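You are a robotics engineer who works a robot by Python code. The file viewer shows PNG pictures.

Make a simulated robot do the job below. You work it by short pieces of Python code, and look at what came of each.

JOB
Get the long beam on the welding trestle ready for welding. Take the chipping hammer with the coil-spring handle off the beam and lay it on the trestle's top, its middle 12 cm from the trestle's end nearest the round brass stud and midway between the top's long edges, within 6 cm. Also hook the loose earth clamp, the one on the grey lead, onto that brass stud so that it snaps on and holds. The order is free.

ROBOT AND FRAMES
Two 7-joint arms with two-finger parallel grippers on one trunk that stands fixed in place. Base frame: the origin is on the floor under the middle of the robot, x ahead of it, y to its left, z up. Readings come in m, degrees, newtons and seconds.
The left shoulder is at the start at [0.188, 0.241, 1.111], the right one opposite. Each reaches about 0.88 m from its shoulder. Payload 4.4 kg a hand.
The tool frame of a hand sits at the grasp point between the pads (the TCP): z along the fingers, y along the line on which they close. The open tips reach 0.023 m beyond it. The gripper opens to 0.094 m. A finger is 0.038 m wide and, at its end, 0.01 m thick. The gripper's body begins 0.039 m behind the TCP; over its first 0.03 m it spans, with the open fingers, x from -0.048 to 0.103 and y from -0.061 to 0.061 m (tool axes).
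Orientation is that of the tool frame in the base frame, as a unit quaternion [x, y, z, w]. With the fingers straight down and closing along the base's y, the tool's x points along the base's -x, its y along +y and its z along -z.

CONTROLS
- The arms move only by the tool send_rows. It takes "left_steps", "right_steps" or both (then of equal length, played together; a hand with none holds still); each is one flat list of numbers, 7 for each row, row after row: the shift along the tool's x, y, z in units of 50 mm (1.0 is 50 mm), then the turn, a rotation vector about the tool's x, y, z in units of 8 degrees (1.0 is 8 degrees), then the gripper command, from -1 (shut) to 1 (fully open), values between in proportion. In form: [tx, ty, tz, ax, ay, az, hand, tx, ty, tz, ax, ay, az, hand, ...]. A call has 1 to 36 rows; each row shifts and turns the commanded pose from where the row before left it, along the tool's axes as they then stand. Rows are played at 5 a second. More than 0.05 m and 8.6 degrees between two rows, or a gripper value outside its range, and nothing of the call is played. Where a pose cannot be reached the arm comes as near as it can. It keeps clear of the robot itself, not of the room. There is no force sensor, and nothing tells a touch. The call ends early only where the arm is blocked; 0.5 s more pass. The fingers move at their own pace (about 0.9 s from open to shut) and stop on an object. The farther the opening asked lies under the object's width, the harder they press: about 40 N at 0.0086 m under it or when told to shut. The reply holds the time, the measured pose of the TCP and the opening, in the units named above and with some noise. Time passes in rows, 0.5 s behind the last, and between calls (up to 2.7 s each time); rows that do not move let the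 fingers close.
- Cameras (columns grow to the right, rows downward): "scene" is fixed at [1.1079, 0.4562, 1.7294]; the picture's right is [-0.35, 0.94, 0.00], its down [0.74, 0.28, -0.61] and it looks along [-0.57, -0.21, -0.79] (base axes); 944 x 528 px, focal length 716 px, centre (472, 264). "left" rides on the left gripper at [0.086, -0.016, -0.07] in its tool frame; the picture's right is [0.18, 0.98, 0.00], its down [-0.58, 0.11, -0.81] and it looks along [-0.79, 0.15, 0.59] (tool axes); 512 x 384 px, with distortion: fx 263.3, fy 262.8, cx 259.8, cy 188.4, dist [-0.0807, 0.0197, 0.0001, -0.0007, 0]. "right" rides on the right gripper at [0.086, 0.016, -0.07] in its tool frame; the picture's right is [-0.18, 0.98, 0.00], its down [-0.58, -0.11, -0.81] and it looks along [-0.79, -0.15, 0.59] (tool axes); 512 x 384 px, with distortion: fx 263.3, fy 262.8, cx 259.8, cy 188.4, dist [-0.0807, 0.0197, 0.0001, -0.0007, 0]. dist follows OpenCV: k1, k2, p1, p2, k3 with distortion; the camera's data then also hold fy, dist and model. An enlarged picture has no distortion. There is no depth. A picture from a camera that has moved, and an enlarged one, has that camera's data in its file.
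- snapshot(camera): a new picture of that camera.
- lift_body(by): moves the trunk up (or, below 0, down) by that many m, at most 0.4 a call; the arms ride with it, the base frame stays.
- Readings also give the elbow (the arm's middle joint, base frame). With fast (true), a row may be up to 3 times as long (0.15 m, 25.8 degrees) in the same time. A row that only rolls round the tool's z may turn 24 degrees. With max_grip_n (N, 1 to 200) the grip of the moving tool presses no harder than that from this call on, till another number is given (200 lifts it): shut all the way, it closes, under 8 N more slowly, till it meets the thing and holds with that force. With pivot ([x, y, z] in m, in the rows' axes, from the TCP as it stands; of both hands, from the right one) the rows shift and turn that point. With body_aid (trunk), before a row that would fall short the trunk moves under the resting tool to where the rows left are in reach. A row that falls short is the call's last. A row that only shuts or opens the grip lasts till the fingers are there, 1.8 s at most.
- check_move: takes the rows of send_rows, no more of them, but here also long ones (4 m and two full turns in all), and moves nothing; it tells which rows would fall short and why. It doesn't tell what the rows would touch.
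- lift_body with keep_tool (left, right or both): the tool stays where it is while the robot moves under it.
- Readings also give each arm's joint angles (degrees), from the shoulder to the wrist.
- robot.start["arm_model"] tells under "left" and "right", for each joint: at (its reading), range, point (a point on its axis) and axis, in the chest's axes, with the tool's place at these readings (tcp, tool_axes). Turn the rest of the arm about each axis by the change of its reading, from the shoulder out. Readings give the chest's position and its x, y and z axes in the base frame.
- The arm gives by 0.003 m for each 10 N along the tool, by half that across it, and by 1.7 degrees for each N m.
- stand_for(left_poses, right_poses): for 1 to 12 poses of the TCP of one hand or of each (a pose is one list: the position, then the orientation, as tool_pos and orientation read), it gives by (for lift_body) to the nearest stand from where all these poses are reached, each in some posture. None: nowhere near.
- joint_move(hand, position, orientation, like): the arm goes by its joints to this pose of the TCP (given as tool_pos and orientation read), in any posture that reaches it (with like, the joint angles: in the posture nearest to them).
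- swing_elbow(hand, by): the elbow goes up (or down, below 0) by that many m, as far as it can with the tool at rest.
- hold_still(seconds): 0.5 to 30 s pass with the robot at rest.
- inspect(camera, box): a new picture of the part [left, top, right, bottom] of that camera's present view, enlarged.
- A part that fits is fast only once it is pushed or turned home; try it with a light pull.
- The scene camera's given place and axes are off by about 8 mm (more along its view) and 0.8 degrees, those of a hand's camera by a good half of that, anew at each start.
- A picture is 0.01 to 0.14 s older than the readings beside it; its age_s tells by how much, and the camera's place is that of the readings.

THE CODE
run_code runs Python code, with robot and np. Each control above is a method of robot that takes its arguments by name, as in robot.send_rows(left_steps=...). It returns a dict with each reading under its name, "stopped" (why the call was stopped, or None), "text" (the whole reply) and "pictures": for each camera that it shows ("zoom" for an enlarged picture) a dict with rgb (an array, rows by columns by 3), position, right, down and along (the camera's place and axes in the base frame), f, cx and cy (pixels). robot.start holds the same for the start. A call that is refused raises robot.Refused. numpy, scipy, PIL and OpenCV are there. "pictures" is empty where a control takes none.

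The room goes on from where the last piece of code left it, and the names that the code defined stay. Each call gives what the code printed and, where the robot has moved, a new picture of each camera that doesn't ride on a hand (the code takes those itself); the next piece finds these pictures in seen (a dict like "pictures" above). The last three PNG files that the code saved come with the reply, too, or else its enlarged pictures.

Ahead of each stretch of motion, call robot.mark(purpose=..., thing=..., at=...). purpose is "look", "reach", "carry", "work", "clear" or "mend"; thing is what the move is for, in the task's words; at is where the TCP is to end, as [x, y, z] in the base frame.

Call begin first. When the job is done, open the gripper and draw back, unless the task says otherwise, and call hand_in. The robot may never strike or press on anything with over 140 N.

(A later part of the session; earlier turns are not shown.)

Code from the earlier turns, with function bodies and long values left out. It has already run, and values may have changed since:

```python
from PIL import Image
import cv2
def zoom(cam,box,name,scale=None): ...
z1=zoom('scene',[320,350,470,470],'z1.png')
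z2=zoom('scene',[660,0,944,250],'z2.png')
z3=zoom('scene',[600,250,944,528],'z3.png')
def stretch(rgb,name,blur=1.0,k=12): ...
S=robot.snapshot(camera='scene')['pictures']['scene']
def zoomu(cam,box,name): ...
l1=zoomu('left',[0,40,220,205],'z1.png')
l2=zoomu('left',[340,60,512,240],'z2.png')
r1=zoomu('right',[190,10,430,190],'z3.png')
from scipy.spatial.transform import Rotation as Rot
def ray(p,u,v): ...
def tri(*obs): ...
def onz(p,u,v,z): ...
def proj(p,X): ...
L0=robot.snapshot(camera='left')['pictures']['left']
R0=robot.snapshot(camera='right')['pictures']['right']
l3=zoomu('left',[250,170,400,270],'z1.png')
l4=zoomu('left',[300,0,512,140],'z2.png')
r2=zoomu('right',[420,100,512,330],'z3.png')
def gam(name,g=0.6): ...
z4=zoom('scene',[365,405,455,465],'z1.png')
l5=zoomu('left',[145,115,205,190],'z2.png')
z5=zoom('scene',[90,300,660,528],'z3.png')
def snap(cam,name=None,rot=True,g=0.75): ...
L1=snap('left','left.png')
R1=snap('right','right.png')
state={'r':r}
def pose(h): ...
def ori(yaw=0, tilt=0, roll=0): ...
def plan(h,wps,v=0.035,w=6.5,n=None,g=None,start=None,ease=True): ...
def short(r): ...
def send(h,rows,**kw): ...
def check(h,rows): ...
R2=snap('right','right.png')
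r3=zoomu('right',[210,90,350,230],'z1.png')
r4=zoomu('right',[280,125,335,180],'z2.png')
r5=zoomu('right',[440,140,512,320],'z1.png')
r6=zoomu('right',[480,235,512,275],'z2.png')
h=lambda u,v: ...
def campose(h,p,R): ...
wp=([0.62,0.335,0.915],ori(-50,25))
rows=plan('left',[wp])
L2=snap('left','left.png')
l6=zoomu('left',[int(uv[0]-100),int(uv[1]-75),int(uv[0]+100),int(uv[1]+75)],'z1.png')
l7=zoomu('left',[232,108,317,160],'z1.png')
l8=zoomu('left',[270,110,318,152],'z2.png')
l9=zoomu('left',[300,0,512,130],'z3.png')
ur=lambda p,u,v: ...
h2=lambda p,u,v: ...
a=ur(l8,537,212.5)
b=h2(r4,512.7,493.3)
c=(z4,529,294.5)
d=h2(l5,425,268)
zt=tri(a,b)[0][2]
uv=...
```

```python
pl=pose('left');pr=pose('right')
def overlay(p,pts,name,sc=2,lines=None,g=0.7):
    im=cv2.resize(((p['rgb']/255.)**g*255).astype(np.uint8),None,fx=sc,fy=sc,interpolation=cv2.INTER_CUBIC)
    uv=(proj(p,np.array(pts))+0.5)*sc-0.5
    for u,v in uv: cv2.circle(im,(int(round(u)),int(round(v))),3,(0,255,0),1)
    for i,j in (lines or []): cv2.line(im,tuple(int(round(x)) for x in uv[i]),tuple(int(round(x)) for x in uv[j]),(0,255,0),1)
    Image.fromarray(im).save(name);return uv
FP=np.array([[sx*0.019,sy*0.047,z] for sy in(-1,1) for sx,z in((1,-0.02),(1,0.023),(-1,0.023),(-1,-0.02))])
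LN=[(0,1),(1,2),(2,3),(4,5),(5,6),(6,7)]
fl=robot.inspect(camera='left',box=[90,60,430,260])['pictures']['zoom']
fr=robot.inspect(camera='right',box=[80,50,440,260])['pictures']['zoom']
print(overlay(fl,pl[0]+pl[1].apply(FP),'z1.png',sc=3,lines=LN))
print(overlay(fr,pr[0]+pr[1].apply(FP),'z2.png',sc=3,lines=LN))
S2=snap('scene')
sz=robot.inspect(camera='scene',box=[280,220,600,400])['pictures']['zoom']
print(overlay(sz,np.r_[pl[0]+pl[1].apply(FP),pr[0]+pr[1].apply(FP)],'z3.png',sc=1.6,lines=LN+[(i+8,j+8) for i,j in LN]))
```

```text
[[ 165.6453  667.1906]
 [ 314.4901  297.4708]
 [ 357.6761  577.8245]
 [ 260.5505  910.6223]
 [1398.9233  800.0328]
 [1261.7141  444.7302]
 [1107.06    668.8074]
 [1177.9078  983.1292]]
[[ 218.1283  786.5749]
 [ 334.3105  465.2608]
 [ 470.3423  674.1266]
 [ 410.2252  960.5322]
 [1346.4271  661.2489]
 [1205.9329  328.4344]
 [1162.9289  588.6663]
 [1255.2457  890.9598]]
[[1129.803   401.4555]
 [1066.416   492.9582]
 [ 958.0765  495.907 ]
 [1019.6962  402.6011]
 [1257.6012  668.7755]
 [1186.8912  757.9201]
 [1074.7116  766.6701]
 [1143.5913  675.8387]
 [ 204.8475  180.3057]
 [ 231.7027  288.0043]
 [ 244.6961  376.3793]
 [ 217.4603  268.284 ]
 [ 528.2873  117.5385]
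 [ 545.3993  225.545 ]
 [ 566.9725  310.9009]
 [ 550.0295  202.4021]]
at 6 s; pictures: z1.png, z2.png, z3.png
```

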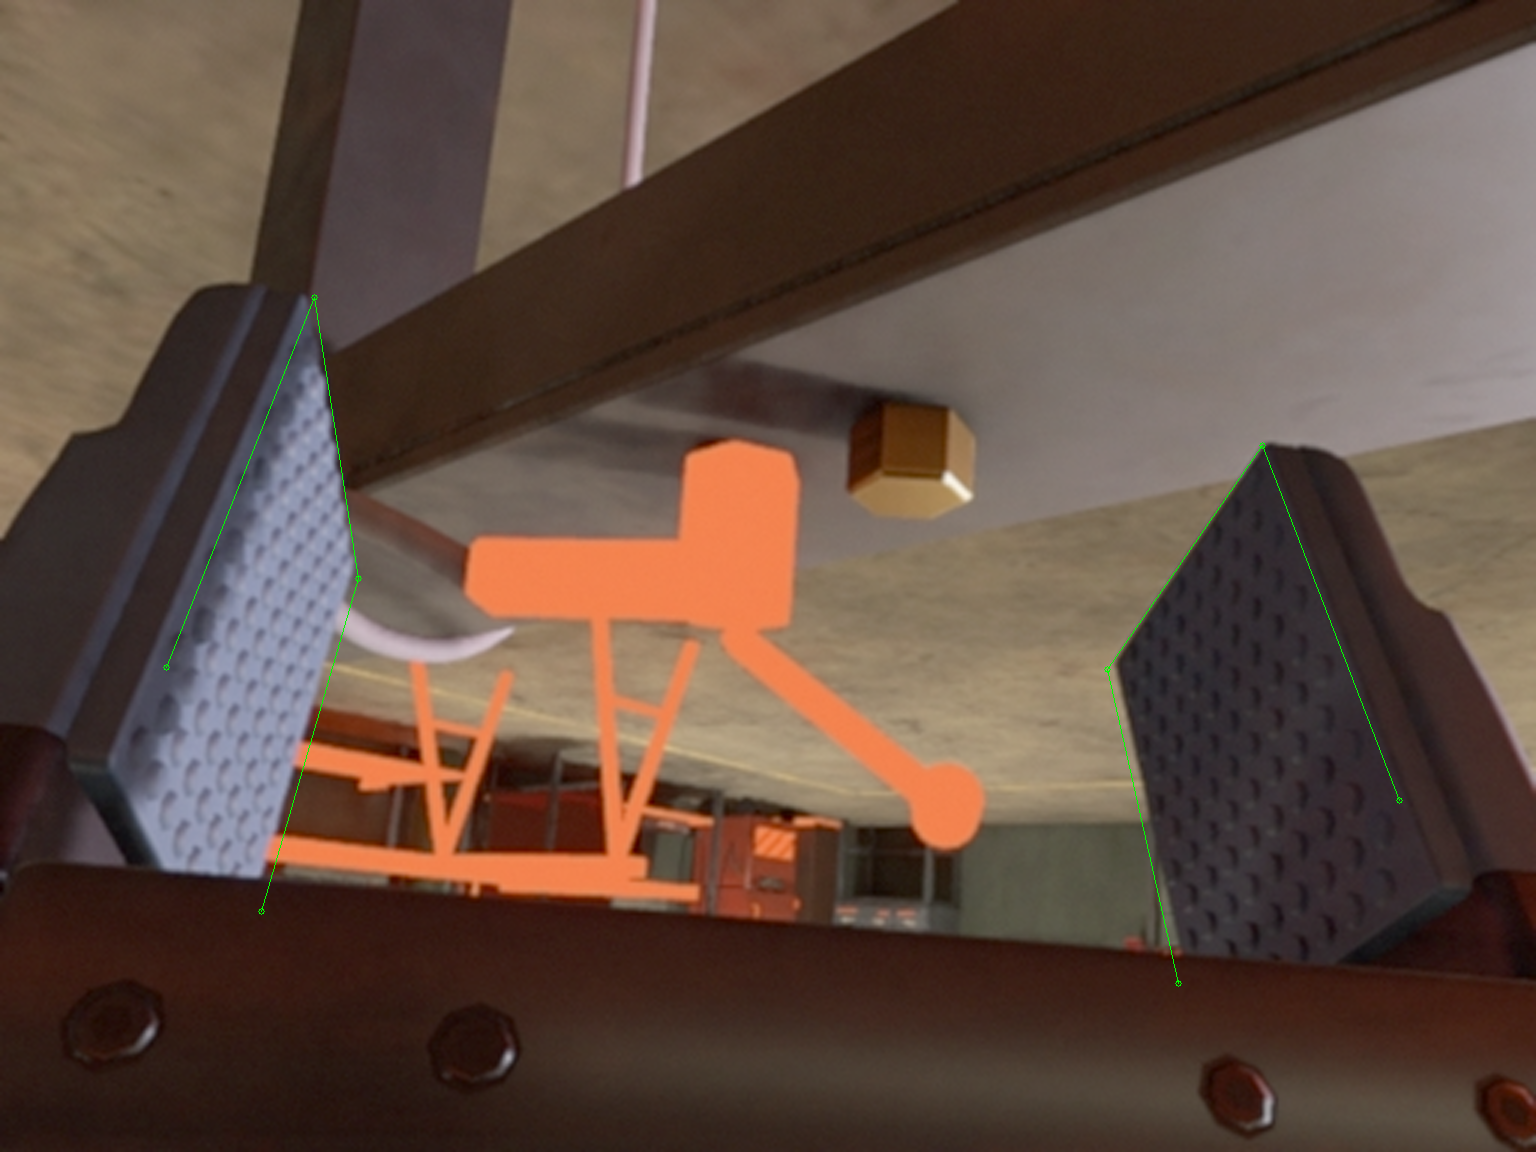

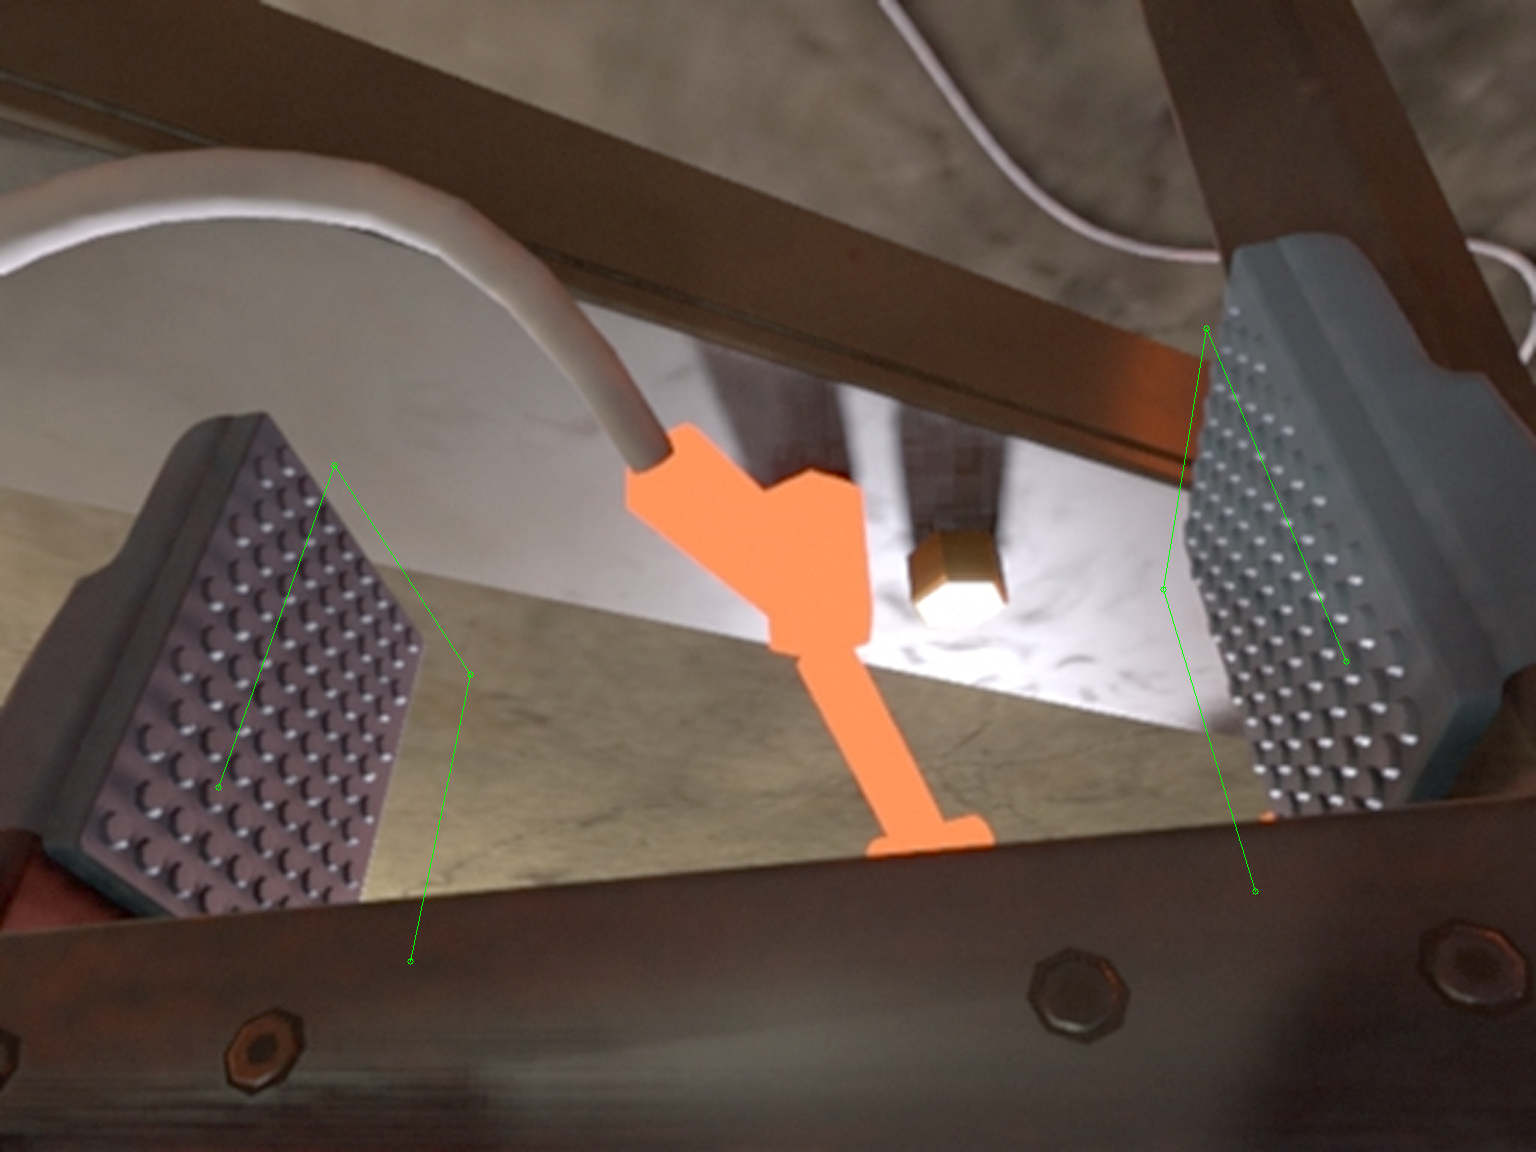

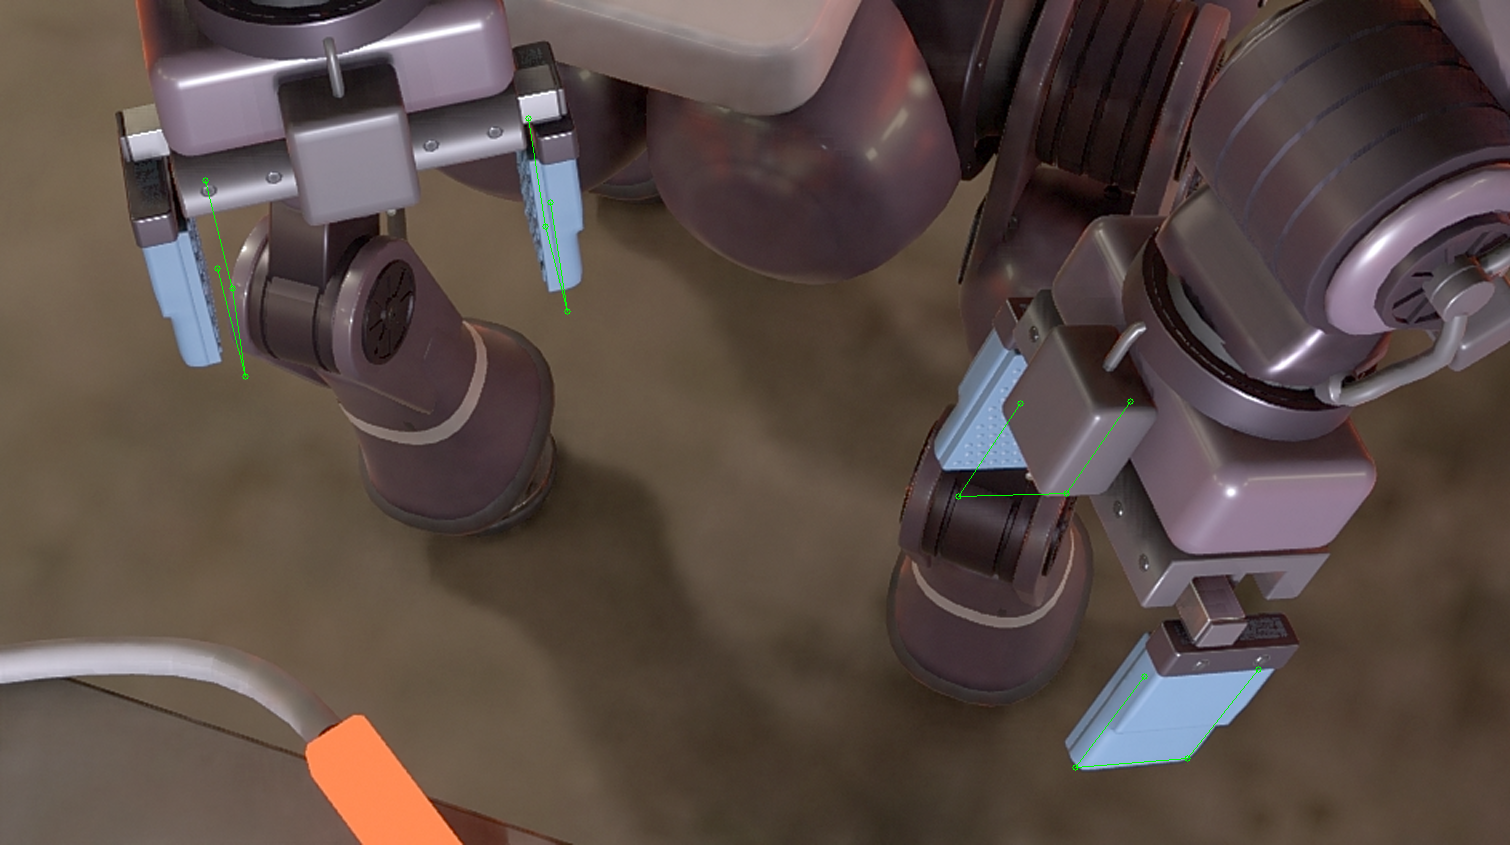

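```python
from scipy.optimize import least_squares
# camera corrections are kept in each camera's own axes
def tag(c,*ps):
    for p in ps: p['cam']=c
tag('scene',S,z1,z2,z3,z4,z5,sz);tag('left',L0,L1,L2,l1,l2,l3,l4,l5,l6,l7,l8,l9,fl);tag('right',R0,R1,R2,r1,r2,r3,r4,r5,r6,fr)
CAL={'scene':np.zeros(6),'left':np.zeros(6),'right':np.zeros(6)}
def cor(p,cal=None):
    c=(cal or CAL)[p['cam']];M=np.stack([p['right'],p['down'],p['along']],1)
    U,_,Vt=np.linalg.svd(M);M=U@Vt
    q={k:v for k,v in p.items()};q['position']=p['position']+M@c[:3];M2=M@Rot.from_rotvec(c[3:]).as_matrix()
    q['right'],q['down'],q['along']=M2.T;return q
def sc(p,u,v,s): return (p,(u+.5)/s-.5,(v+.5)/s-.5)
def tw(P,x): return P[0]+P[1].apply(x)
known=[]
for uv,x in [((311,298),(.019,-.0471,.023)),((354,572),(-.019,-.0471,.023)),((1264,446),(.019,.0471,.023)),((1117,663),(-.019,.0471,.023))]: known.append((sc(fl,*uv,3),tw(pl,x),0.0007))
for uv,x in [((268,413),(.019,-.047,.023)),((424,640),(-.019,-.047,.023)),((1236,250),(.019,.047,.023)),((1186,540),(-.019,.047,.023))]: known.append((sc(fr,*uv,3),tw(pr,x),0.0007))
for uv,P,x in [((221,361),pr,(-.019,-.047,.023)),((549,291),pr,(-.019,.047,.023)),((943,469),pl,(-.019,-.0471,.023)),((1066,745),pl,(-.019,.0471,.023))]: known.append((sc(sz,*uv,1.6),tw(P,x),0.0012))
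# symmetric tool points: (x,y,z) unknown
sym=[ [(sc(fl,108,768,3),pl,-1),(sc(fl,1447,897,3),pl,1),(sc(fr,82,845,3),pr,-1),(sc(fr,1455,705,3),pr,1)],
      [(sc(fl,474,1046,3),pl,-1),(sc(fl,1238,1097,3),pl,1),(sc(fr,264,1050,3),pr,-1),(sc(fr,1078,995,3),pr,1)],
      [(sc(fl,113,1025,3),pl,-1),(sc(fl,1515,1112,3),pl,1),(sc(fr,1474,965,3),pr,1)]]
sym0=[[.019,.047,-.03],[.02,.025,-.05],[.02,.045,-.05]]
W={'stud':[a,b,c,d],
 'T':[h2(l6,764,595),(z1,506,362)],
 'cn':[(S,170,324),(r1,25.5,237.5),h2(R1,376,347)],
 'cf':[(S,118,395),(r1,63,322),h2(R1,416,434)],
 'bolt':[h2(L0,527,60),h2(L1,529,72),h2(R1,804,76)],
 'foot1':[ur(l7,911,418),h2(r3,462,211)],'foot2':[ur(l7,778,458),h2(r3,528,233)],
 'box':[(z3,678,240),h2(l2,557,471)],
 'hexc':[ur(l8,640,302),h2(r4,467,417),(z4,480,217)],'hexd':[ur(l8,395,285),h2(r4,662,493)]}
W.pop('hexc');W.pop('hexd')
names=list(W)
def ang(o,X,cal):
    oo,dd=ray(cor(o[0],cal),o[1],o[2]);v=X-oo;return np.cross(v,dd),np.linalg.norm(v)
def res(x,show=False):
    cal={'scene':x[:6],'left':x[6:12],'right':x[12:18]};out=[]
    out+=list(x[:3]/[.007,.007,.012])+list(x[3:6]/np.radians(.7))
    for k in(6,12): out+=list(x[k:k+3]/.0045)+list(x[k+3:k+6]/np.radians(.4))
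    for o,X,s in known:
        e,D=ang(o,X,cal);out+=list(e/s)
        if show: print('known',o[0]['cam'],round(np.linalg.norm(e)*1000,2))
    for i,g in enumerate(sym):
        t=x[18+3*i:21+3*i]
        for o,P,s in g:
            e,D=ang(o,tw(P,t*[1,s,1]),cal);out+=list(e/.0004)
            if show: print('sym',i,t,round(np.linalg.norm(e)*1000,2))
    for i,n in enumerate(names):
        X=x[27+3*i:30+3*i];es=[]
        for o in W[n]:
            e,D=ang(o,X,cal);out+=list(e/np.hypot(.0005,D*0.0015));es.append(round(float(np.linalg.norm(e))*1000,1))
        if show: print(n,X,es)
    return np.array(out)
x0=np.r_[np.zeros(18),np.ravel(sym0),np.ravel([tri(*W[n])[0] for n in names])]
sol=least_squares(res,x0,loss='soft_l1',x_scale=0.01);res(sol.x,True)
CAL={'scene':sol.x[:6],'left':sol.x[6:12],'right':sol.x[12:18]}
for k in CAL: print(k,CAL[k][:3]*1000,np.degrees(CAL[k][3:]))
```

```text
known left 0.5
known left 0.53
known left 0.74
known left 0.77
known right 0.82
known right 0.88
known right 0.47
known right 1.07
known scene 1.14
known scene 0.37
known scene 1.08
known scene 0.99
sym 0 [ 0.0181  0.0477 -0.0279] 0.17
sym 0 [ 0.0181  0.0477 -0.0279] 0.28
sym 0 [ 0.0181  0.0477 -0.0279] 0.25
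sym 0 [ 0.0181  0.0477 -0.0279] 0.21
sym 1 [ 0.0261  0.0214 -0.0474] 0.12
sym 1 [ 0.0261  0.0214 -0.0474] 0.16
sym 1 [ 0.0261  0.0214 -0.0474] 0.18
sym 1 [ 0.0261  0.0214 -0.0474] 0.11
sym 2 [ 0.0263  0.0389 -0.0473] 0.15
sym 2 [ 0.0263  0.0389 -0.0473] 0.24
sym 2 [ 0.0263  0.0389 -0.0473] 0.07
stud [0.7595 0.2504 0.8304] [0.1, 0.1, 0.8, 0.5]
T [0.7869 0.2486 0.9045] [0.0, 0.1]
cn [ 0.7072 -0.177   0.8084] [0.6, 0.2, 0.2]
cf [ 0.8337 -0.1803  0.808 ] [1.5, 4.0, 3.0]
bolt [0.8265 0.4787 0.0024] [1.4, 1.4, 0.4]
foot1 [0.7391 0.1892 0.8128] [0.2, 0.2]
foot2 [0.7405 0.2061 0.8123] [0.0, 0.0]
box [0.5937 0.6832 0.9808] [0.8, 0.3]
scene [ 0.6157 -0.4156  3.6177] [-0.4218  0.2808  0.6443]
left [0.6937 0.378  1.0784] [ 0.1181 -0.4083 -0.0511]
right [ 2.617   2.8771 11.0866] [-0.2623 -0.1909 -0.1382]
at 6 s; pictures: none, as the robot has not moved
```

```python
def C(o): return (cor(o[0]),o[1],o[2])
def ctri(*o): return tri(*[C(x) for x in o])
def conz(o,z): return onz(*C(o),z)
print('stud top corners');cs=np.array([conz(ur(l8,*uv),0.8304) for uv in [(443,127),(672,141),(772,225),(640,302),(395,285),(300,195)]]);print(cs,cs.mean(0),np.degrees(np.arctan2(*(cs-cs.mean(0))[:,1::-1].T)),np.linalg.norm(cs-cs.mean(0),axis=1))
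for z in(0.810,0.812):
  print(z,'stud foot',[conz(ur(l7,*uv),z)[:2] for uv in [(112,478),(181,556),(360,568),(458,500)]])
  print('clamp foot L',[conz(ur(l7,*uv),z)[:2] for uv in [(598,352),(618,420),(778,458),(911,418)]])
  print('clamp foot R',[conz(h2(r3,*uv),z)[:2] for uv in [(462,211),(528,233)]])
  print('clamp foot S',[conz((z1,*uv),z)[:2] for uv in [(420,395),(371,375),(357,318)]])
def hexv(c,R,a0,z): return np.array([[c[0]+R*np.cos(np.radians(a0+60*i)),c[1]+R*np.sin(np.radians(a0+60*i)),z] for i in range(6)])
def clampmodel(c,yaw,z0,R=0.0172,H=0.048,L=0.078,w=0.0095,zb=(0.026,0.044)):
    u=np.array([np.cos(np.radians(yaw)),np.sin(np.radians(yaw)),0]);n=np.array([-u[1],u[0],0]);o=np.array([c[0],c[1],z0])
    P=list(hexv(c,R,yaw+30,z0+0.002))+list(hexv(c,R,yaw+30,z0+H-0.002))
    for s in(-0.015,-L):
        for a_,b_ in((-1,0),(1,0),(1,1),(-1,1)): P.append(o+u*s+n*w*a_+[0,0,zb[b_]])
    ln=[(i,(i+1)%6) for i in range(6)]+[(6+i,6+(i+1)%6) for i in range(6)]+[(i,i+6) for i in range(6)]+[(12+i,16+i) for i in range(4)]+[(16+i,16+(i+1)%4) for i in range(4)]
    return np.array(P),ln
P,ln=clampmodel([0.7548,0.1965],56,0.810)
overlay(cor(l6),P,'z1.png',2,ln);overlay(cor(r3),P,'z2.png',2,ln);overlay(cor(z1),P,'z3.png',1.3,ln);
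```

```text
stud top corners
[[0.7742 0.2475 0.8304]
 [0.7651 0.2364 0.8304]
 [0.751  0.239  0.8304]
 [0.7458 0.2524 0.8304]
 [0.755  0.2632 0.8304]
 [0.7692 0.2609 0.8304]] [0.7601 0.2499 0.8304] [  -9.5378  -69.7161 -129.6166  169.977   110.6618   50.222 ] [0.0143 0.0144 0.0142 0.0145 0.0142 0.0143]
0.81 stud foot [array([0.7742, 0.2597]), array([0.7576, 0.2625]), array([0.7473, 0.2504]), array([0.7534, 0.2349])]
clamp foot L [array([0.7733, 0.2015]), array([0.7592, 0.2105]), array([0.7441, 0.2026]), array([0.7438, 0.1843])]
clamp foot R [array([0.7418, 0.1908]), array([0.7429, 0.2076])]
clamp foot S [array([0.7694, 0.2042]), array([0.7685, 0.1872]), array([0.7526, 0.1751])]
0.812 stud foot [array([0.7707, 0.2619]), array([0.7544, 0.2647]), array([0.7442, 0.2527]), array([0.7502, 0.2375])]
clamp foot L [array([0.7698, 0.2046]), array([0.7558, 0.2135]), array([0.741 , 0.2056]), array([0.7407, 0.1877])]
clamp foot R [array([0.7397, 0.1896]), array([0.7407, 0.2063])]
clamp foot S [array([0.7701, 0.2048]), array([0.7692, 0.1878]), array([0.7533, 0.1758])]
at 6 s; pictures: z1.png, z2.png, z3.png
```

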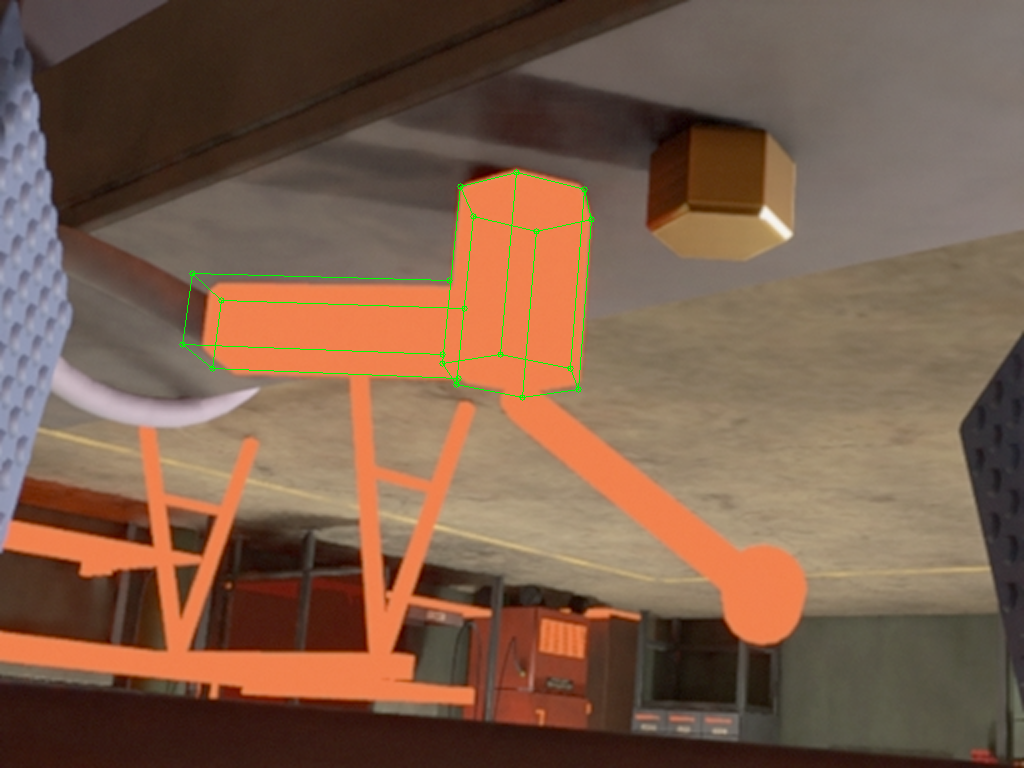

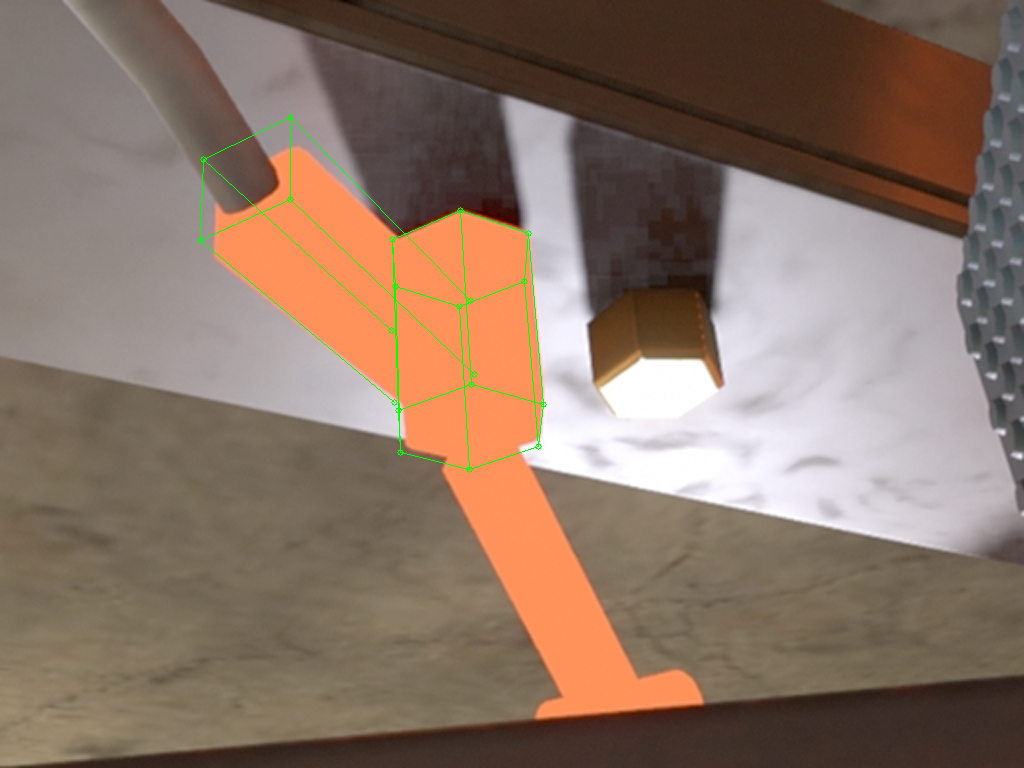

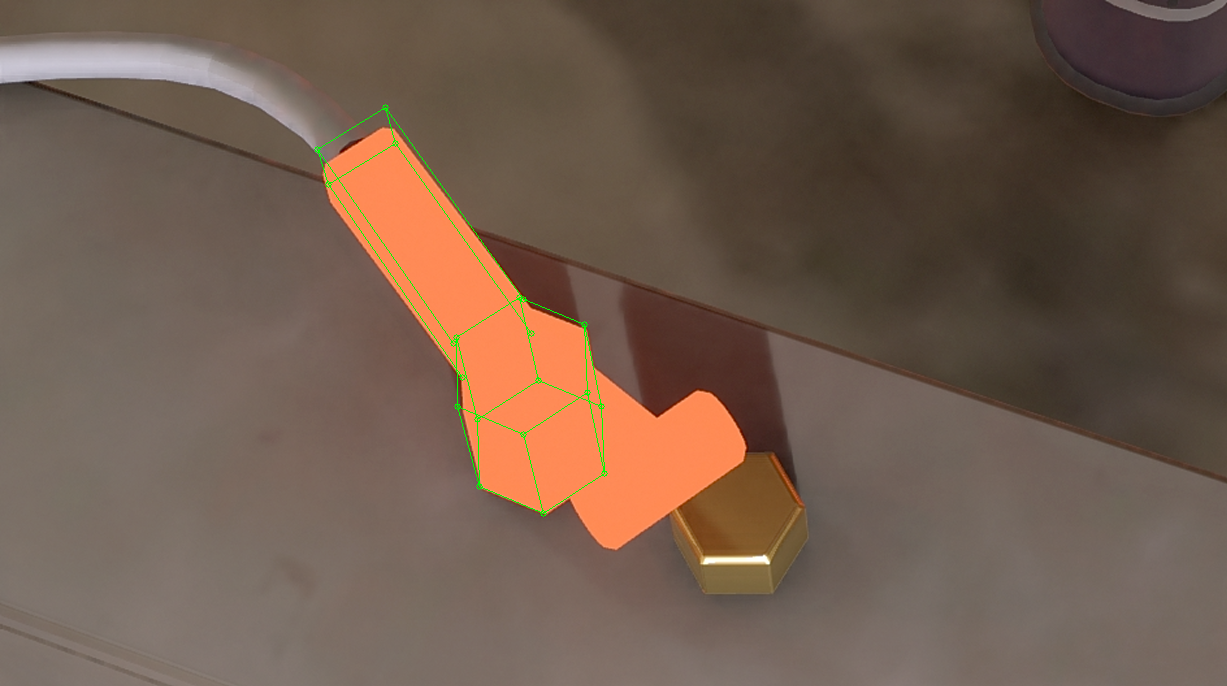

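```python
BODY=np.array([0.7552,0.1965,0.856]);STUD=np.array([0.7597,0.2502,0.8302])
Rg=ori(56.5,18);zt_=Rg.apply([0,0,1])
def gw(w): return float(np.clip(w/0.094*2-1,-1,1))
rows=plan('right',[(BODY-0.065*zt_+[-0.012,-0.012,0],Rg),(BODY-0.03*zt_,Rg),(BODY,Rg)],v=0.026,g=gw(0.066))
if 'every row' in check('right',rows):
    robot.mark(purpose='reach',thing='earth clamp',at=list(BODY))
    send('right',rows)
def snapc(cam,name=None,**k):
    p=snap(cam,name,**k);p['cam']=cam;return p
def zc(cam,box,name,rot=False,g=0.7):
    p=robot.inspect(camera=cam,box=[int(x) for x in box])['pictures']['zoom'];p['cam']=cam
    im=Image.fromarray(((p['rgb']/255.)**g*255).astype(np.uint8))
    if cam!='scene': im=im.resize((1024,768),Image.LANCZOS)
    if rot: im=im.rotate(180)
    im.save(name);return p
R3=snapc('right','right.png');l10=zc('left',[152,95,352,245],'z1.png',rot=True)
```

```text
10 rows: every row is in reach
{'stopped': None, 'clock': 8.2}
left_tool_pos: [0.6186, 0.3356, 0.9165]
left_orientation: [0.414, 0.885, -0.09, 0.196]
left_gripper_width: 0.0943
left_joint angles: [108.3, 116.7, -68.7, 131.3, 104.8, -52.9, -9.0]
left_elbow: [0.3065, 0.5924, 1.1307]
right_tool_pos: [0.7549, 0.1976, 0.8551]
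right_orientation: [-0.47, 0.869, 0.076, 0.136]
right_gripper_width: 0.0661
right_joint angles: [126.6, 23.3, -72.2, 74.2, -103.3, 75.9, -158.2]
right_elbow: [0.628, -0.1773, 0.9973]
right joints allow a turn about the tool's z of: [350.0, -10.0]
trunk travel left (down, up): [-0.044, 0.345]
chest position: [0.2066, -0.0009, 1.0342]
at 8 s; pictures: scene, right.png, z1.png
```

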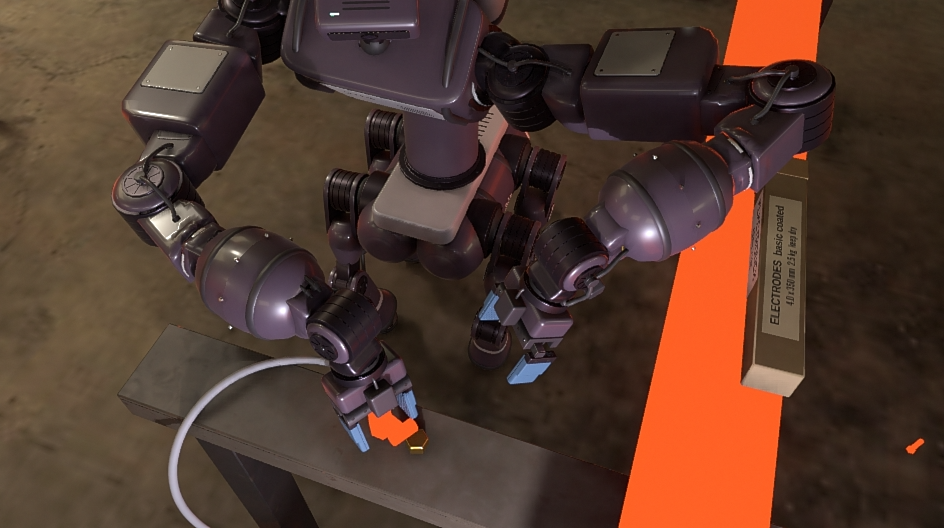

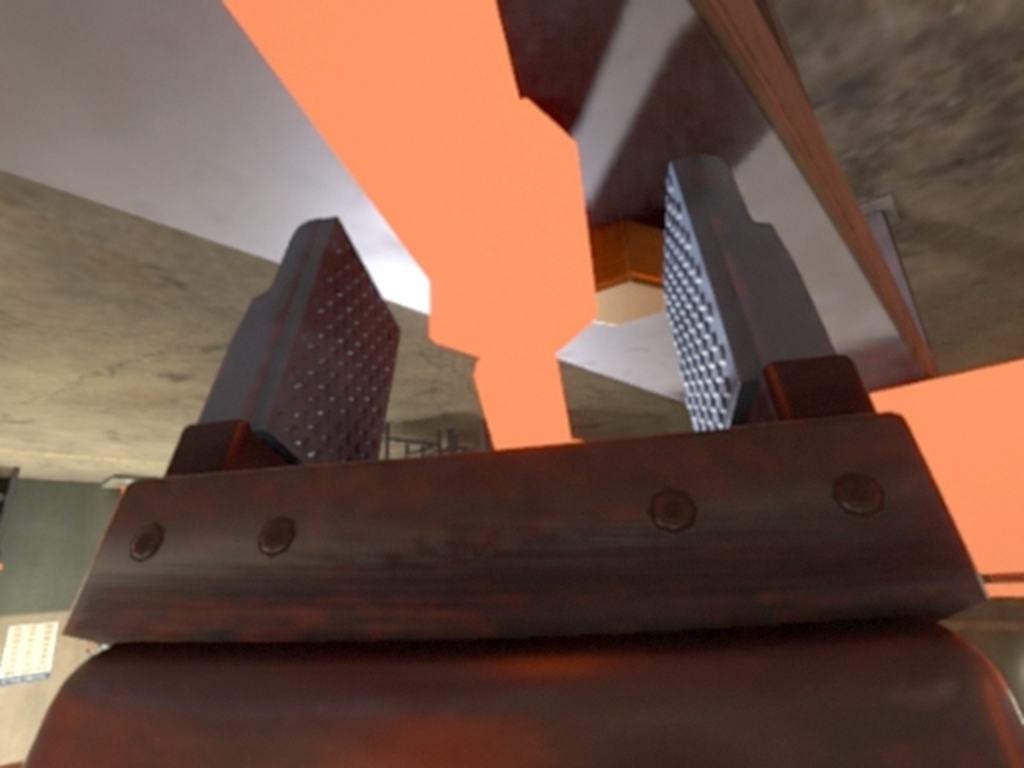

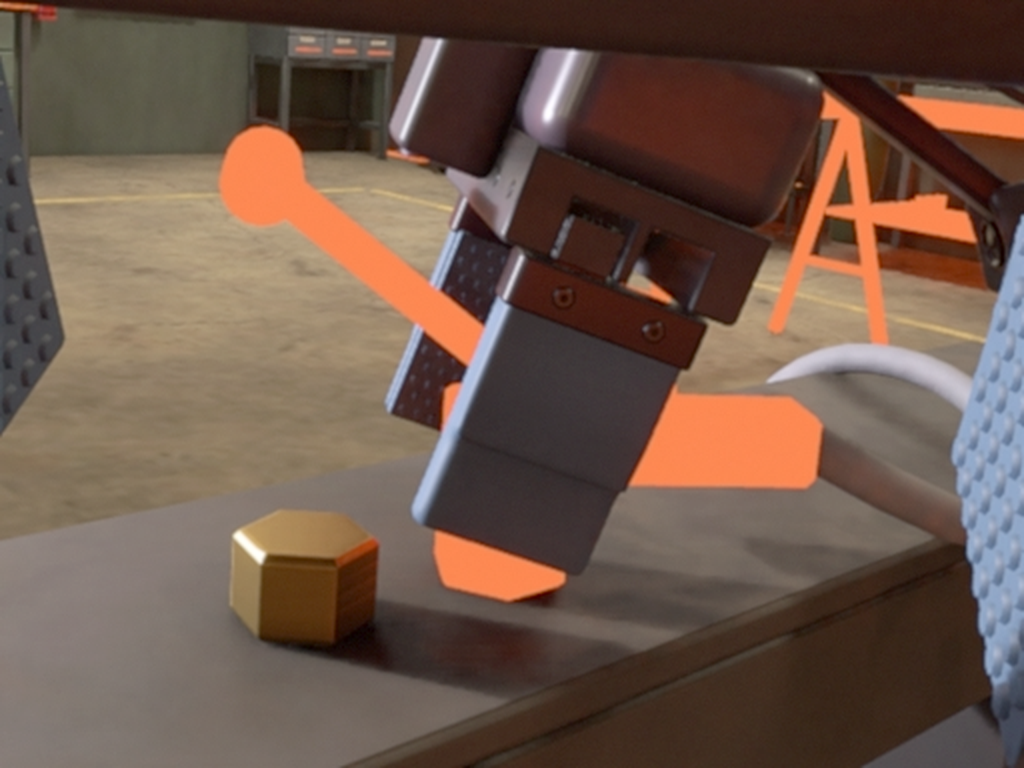

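```python
P,ln=clampmodel([0.7552,0.1965],56.5,0.810,R=0.017,H=0.046,L=0.073,zb=(0.028,0.044))
overlay(cor(R3),P,'z1.png',2,ln)
for yaw in (80,74,68):
    Rq=ori(yaw,18)
    rows=plan('right',[(BODY+[0,0.004,0.028],ori(60,18)),([STUD[0],STUD[1],0.89],Rq),([STUD[0],STUD[1],0.856],Rq)],v=0.015,w=4)
    print(yaw);check('right',rows)
r7=zc('right',[440,250,512,320],'z2.png',rot=True)
```

```text
80
11 rows: right hand would fall short: row 6, 7, 8 (row 6: joint 7 at its end (1 is at the shoulder); short by 0.014 m and 4.0 degrees; another posture of the arm reaches the last pose; with body_aid the robot looks for a place from which the rows are in reach)
74
9 rows: right hand would fall short: row 5, 6 (row 5: joint 7 at its end (1 is at the shoulder); short by 0.007 m and 2.0 degrees; another posture of the arm reaches the last pose; with body_aid the robot looks for a place from which the rows are in reach)
68
9 rows: right hand would fall short: row 8 (row 8: joint 7 at its end (1 is at the shoulder); short by 0.018 m and 0.0 degrees; another posture of the arm reaches the last pose; with body_aid the robot looks for a place from which the rows are in reach)
at 8 s; pictures: scene, z1.png, z2.png
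```

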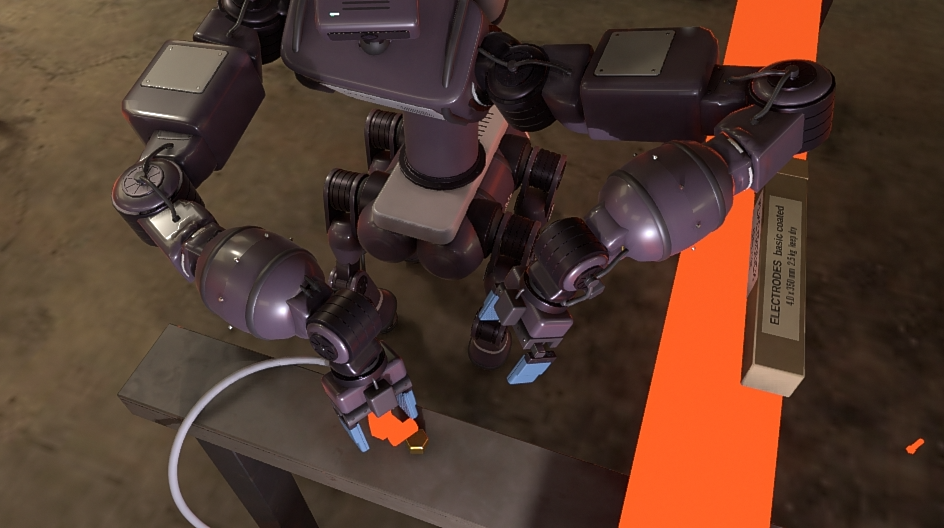

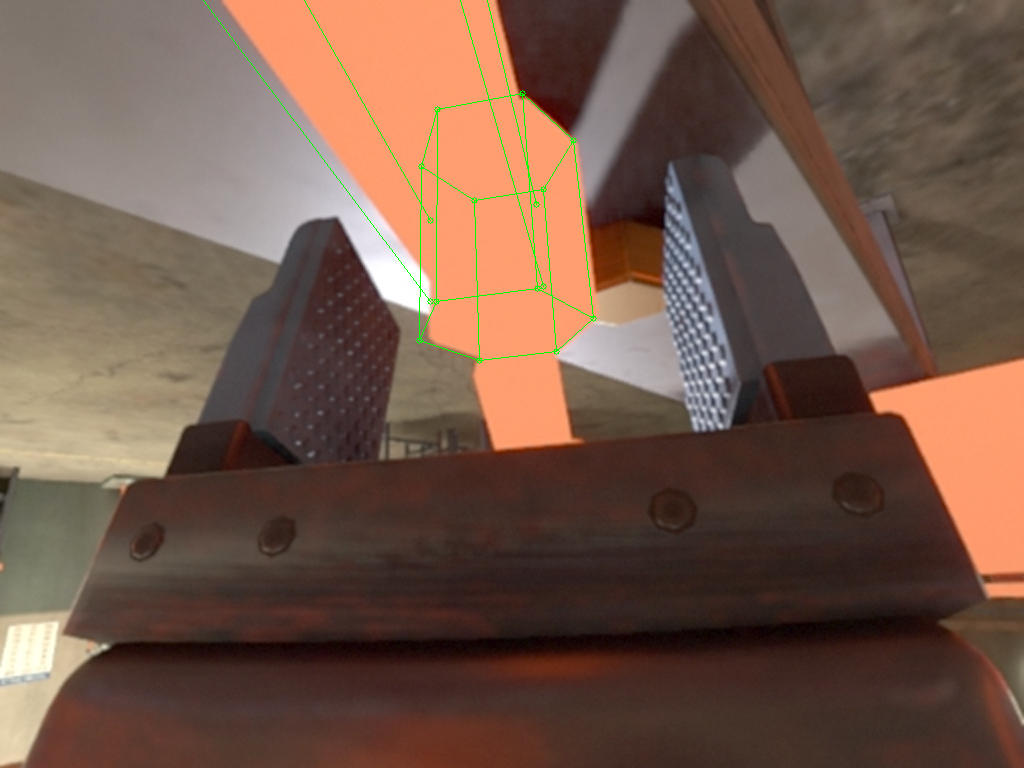

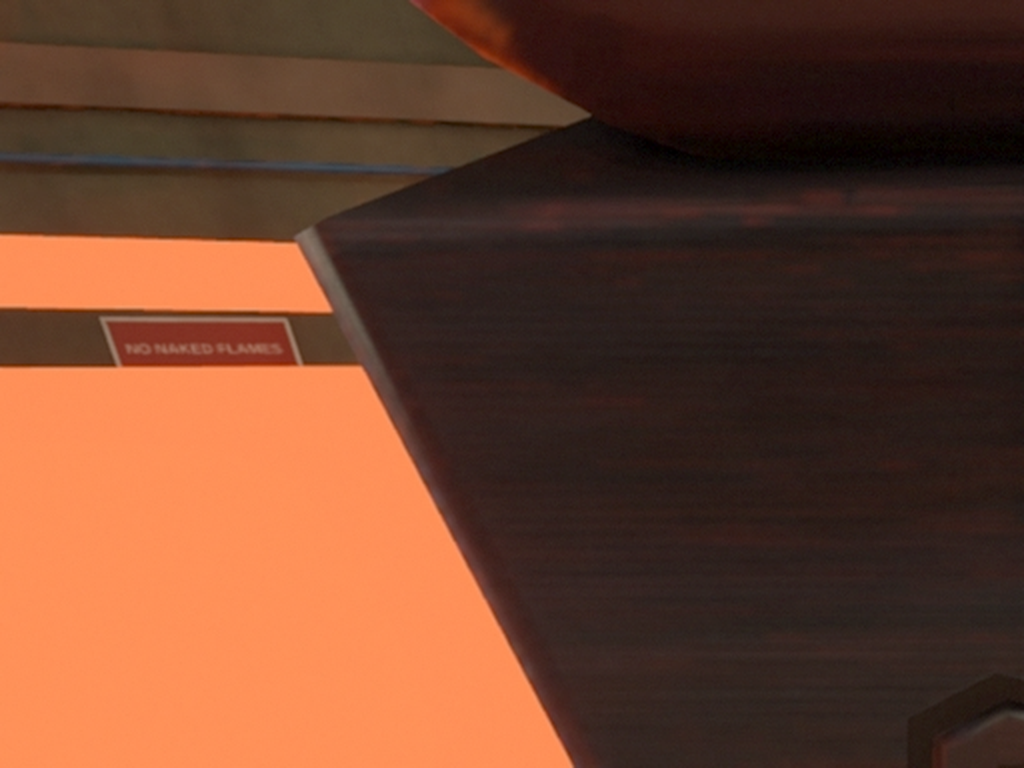

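```python
AM=robot.start['arm_model']
def fk(h,q,r=None):
    r=r or state['r'];m=AM[h]
    Rm=np.eye(3);t=np.zeros(3);pts=[]
    for i in range(7):
        pnt=np.array(m['point'][i]);ax=np.array(m['axis'][i]);ax=ax/np.linalg.norm(ax)
        pts.append(Rm@pnt+t)
        Ri=Rot.from_rotvec(ax*np.radians(q[i]-m['at'][i])).as_matrix()
        t=Rm@(pnt-Ri@pnt)+t;Rm=Rm@Ri
    Cc=np.array(r['chest axes']).T;c0=np.array(r['chest position'])
    return c0+Cc@(Rm@np.array(m['tcp'])+t),Rot.from_matrix(Cc@Rm@np.array(m['tool_axes']).T),[c0+Cc@p for p in pts]
q=state['r']['right_joint angles'];f=fk('right',q);print(f[0],f[1].as_quat(),f[2][3])
def ik(h,p,R,q0,ez=None,r=None):
    rg=np.array(AM[h]['range'])
    def e(q):
        a,b,pts=fk(h,q,r);o=list((a-p)*1000)+list(np.degrees((b*R.inv()).as_rotvec())*3)
        o+=[(pts[3][2]-ez)*100] if ez is not None else list((q-np.array(q0))*0.003)
        return o
    s=least_squares(e,np.clip(q0,rg[:,0]-19,rg[:,1]+19),bounds=(rg[:,0]-20,rg[:,1]+20));return s.x,np.abs(s.fun[:6]).max(),fk(h,s.x,r)[2][3]
for ez in(0.9,0.95,1.0,1.05,1.1,1.15,1.2):
    print(ez,*ik('right',np.array([STUD[0],STUD[1],0.86]),ori(80,18),q,ez))
for yaw in (65,62,60):
    rows=plan('right',[(BODY+[0,0.004,0.028],ori(58,18)),([STUD[0],STUD[1],0.89],ori(yaw,18)),([STUD[0],STUD[1],0.85],ori(yaw,18))],v=0.015,w=4)
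    print(yaw);check('right',rows)
```

```text
[0.7551 0.1972 0.8549] [-0.4705  0.8686  0.0758  0.1359] [ 0.626  -0.1763  0.9969]
0.9 [ 118.5599    8.0879  -48.4604   58.7205 -118.0099   87.9325 -192.    ] 1.2376805499128527 [ 0.5937 -0.1     0.9364]
0.95 [ 120.7355    9.6277  -53.133    58.2275 -113.0036   85.3958 -191.4258] 1.6653345369377348e-13 [ 0.599  -0.1044  0.95  ]
1.0 [ 128.783    14.2085  -70.3871   58.4919  -96.098    75.344  -188.7596] 2.220446049250313e-13 [ 0.6118 -0.1167  1.    ]
1.05 [ 137.1961   16.0067  -86.8898   58.6083  -79.8247   65.5703 -189.1178] 3.3306690738754696e-13 [ 0.6129 -0.1154  1.05  ]
1.1 [ 144.8892   15.439  -101.724    58.7125  -64.0445   57.1671 -192.    ] 0.28553945880732984 [ 0.6049 -0.1042  1.0928]
1.15 [ 146.6927   15.2309 -105.0218   59.3723  -60.9518   55.0644 -192.    ] 1.6228637025070034 [ 0.6022 -0.1015  1.1028]
1.2 [ 148.1324   15.0094 -107.6006   59.9552  -58.5386   53.3846 -192.    ] 2.7506572236427482 [ 0.5998 -0.0991  1.1107]
65
10 rows: every row is in reach
62
10 rows: every row is in reach
60
10 rows: every row is in reach
at 8 s; pictures: scene
```

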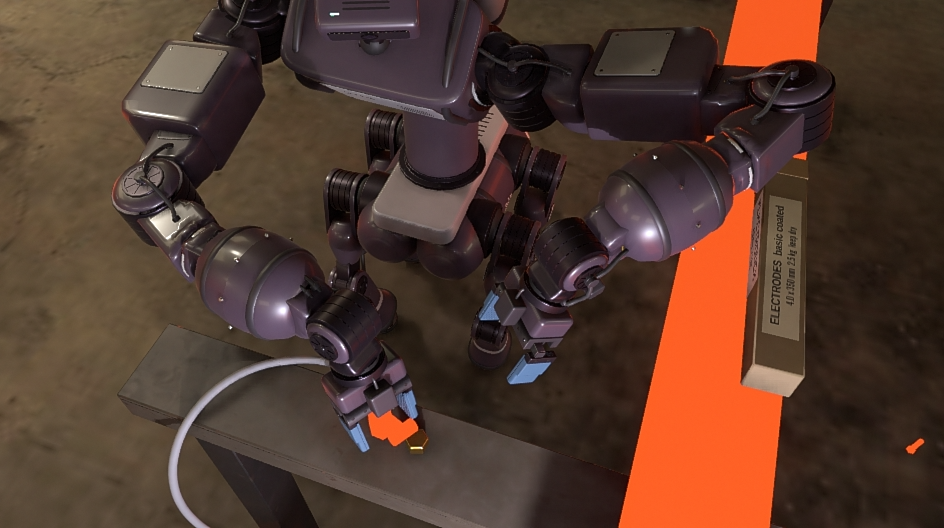

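```python
robot.mark(purpose='reach',thing='earth clamp',at=list(BODY))
r=send('right',[0,0,0,0,0,0,-1.0])
G=pose('right')
if 0.026<r['right_gripper_width']<0.037:
    over=np.array([STUD[0],STUD[1],G[0][2]+0.020+0.010])
    rows=plan('right',[(G[0]+[0,0.003,0.024],ori(57,18)),((G[0]+over)/2*[1,1,0]+[0,0,over[2]+0.006],ori(59.5,18)),(over,ori(62,18))],v=0.015,w=4)
    if 'every row' in check('right',rows):
        robot.mark(purpose='carry',thing='earth clamp',at=list(over))
        send('right',rows)
R4=snapc('right','right.png');l11=zc('left',[200,95,360,215],'z1.png',rot=True)
z6=zc('scene',[330,350,480,470],'z2.png')
```

```text
{'stopped': None, 'clock': 9.2}
left_tool_pos: [0.6188, 0.3355, 0.9161]
left_orientation: [0.414, 0.885, -0.09, 0.196]
left_gripper_width: 0.0943
left_joint angles: [108.3, 116.7, -68.8, 131.3, 104.8, -52.8, -9.0]
left_elbow: [0.3065, 0.5924, 1.1307]
right_tool_pos: [0.7553, 0.1967, 0.8552]
right_orientation: [-0.47, 0.869, 0.076, 0.136]
right_gripper_width: 0.0333
right_joint angles: [126.5, 23.3, -72.3, 74.2, -103.4, 75.8, -158.2]
right_elbow: [0.628, -0.1773, 0.9973]
right joints allow a turn about the tool's z of: [350.0, -10.0]
trunk travel left (down, up): [-0.044, 0.345]
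chest position: [0.2067, -0.001, 1.0342]
7 rows: every row is in reach
{'stopped': None, 'clock': 11.0}
left_tool_pos: [0.6186, 0.3353, 0.9163]
left_orientation: [0.414, 0.885, -0.09, 0.196]
left_gripper_width: 0.0943
left_joint angles: [108.3, 116.7, -68.8, 131.3, 104.7, -52.8, -9.0]
left_elbow: [0.3065, 0.5924, 1.1307]
right_tool_pos: [0.7597, 0.2514, 0.8854]
right_orientation: [-0.51, 0.846, 0.081, 0.133]
right_gripper_width: 0.0156
right_joint angles: [131.1, 14.9, -70.8, 61.3, -99.9, 76.8, -167.6]
right_elbow: [0.6115, -0.1192, 1.0167]
right joints allow a turn about the tool's z of: [310.0, 0.0]
trunk travel left (down, up): [-0.044, 0.345]
chest position: [0.2065, -0.0012, 1.0343]
at 11 s; pictures: scene, right.png, z1.png, z2.png
```

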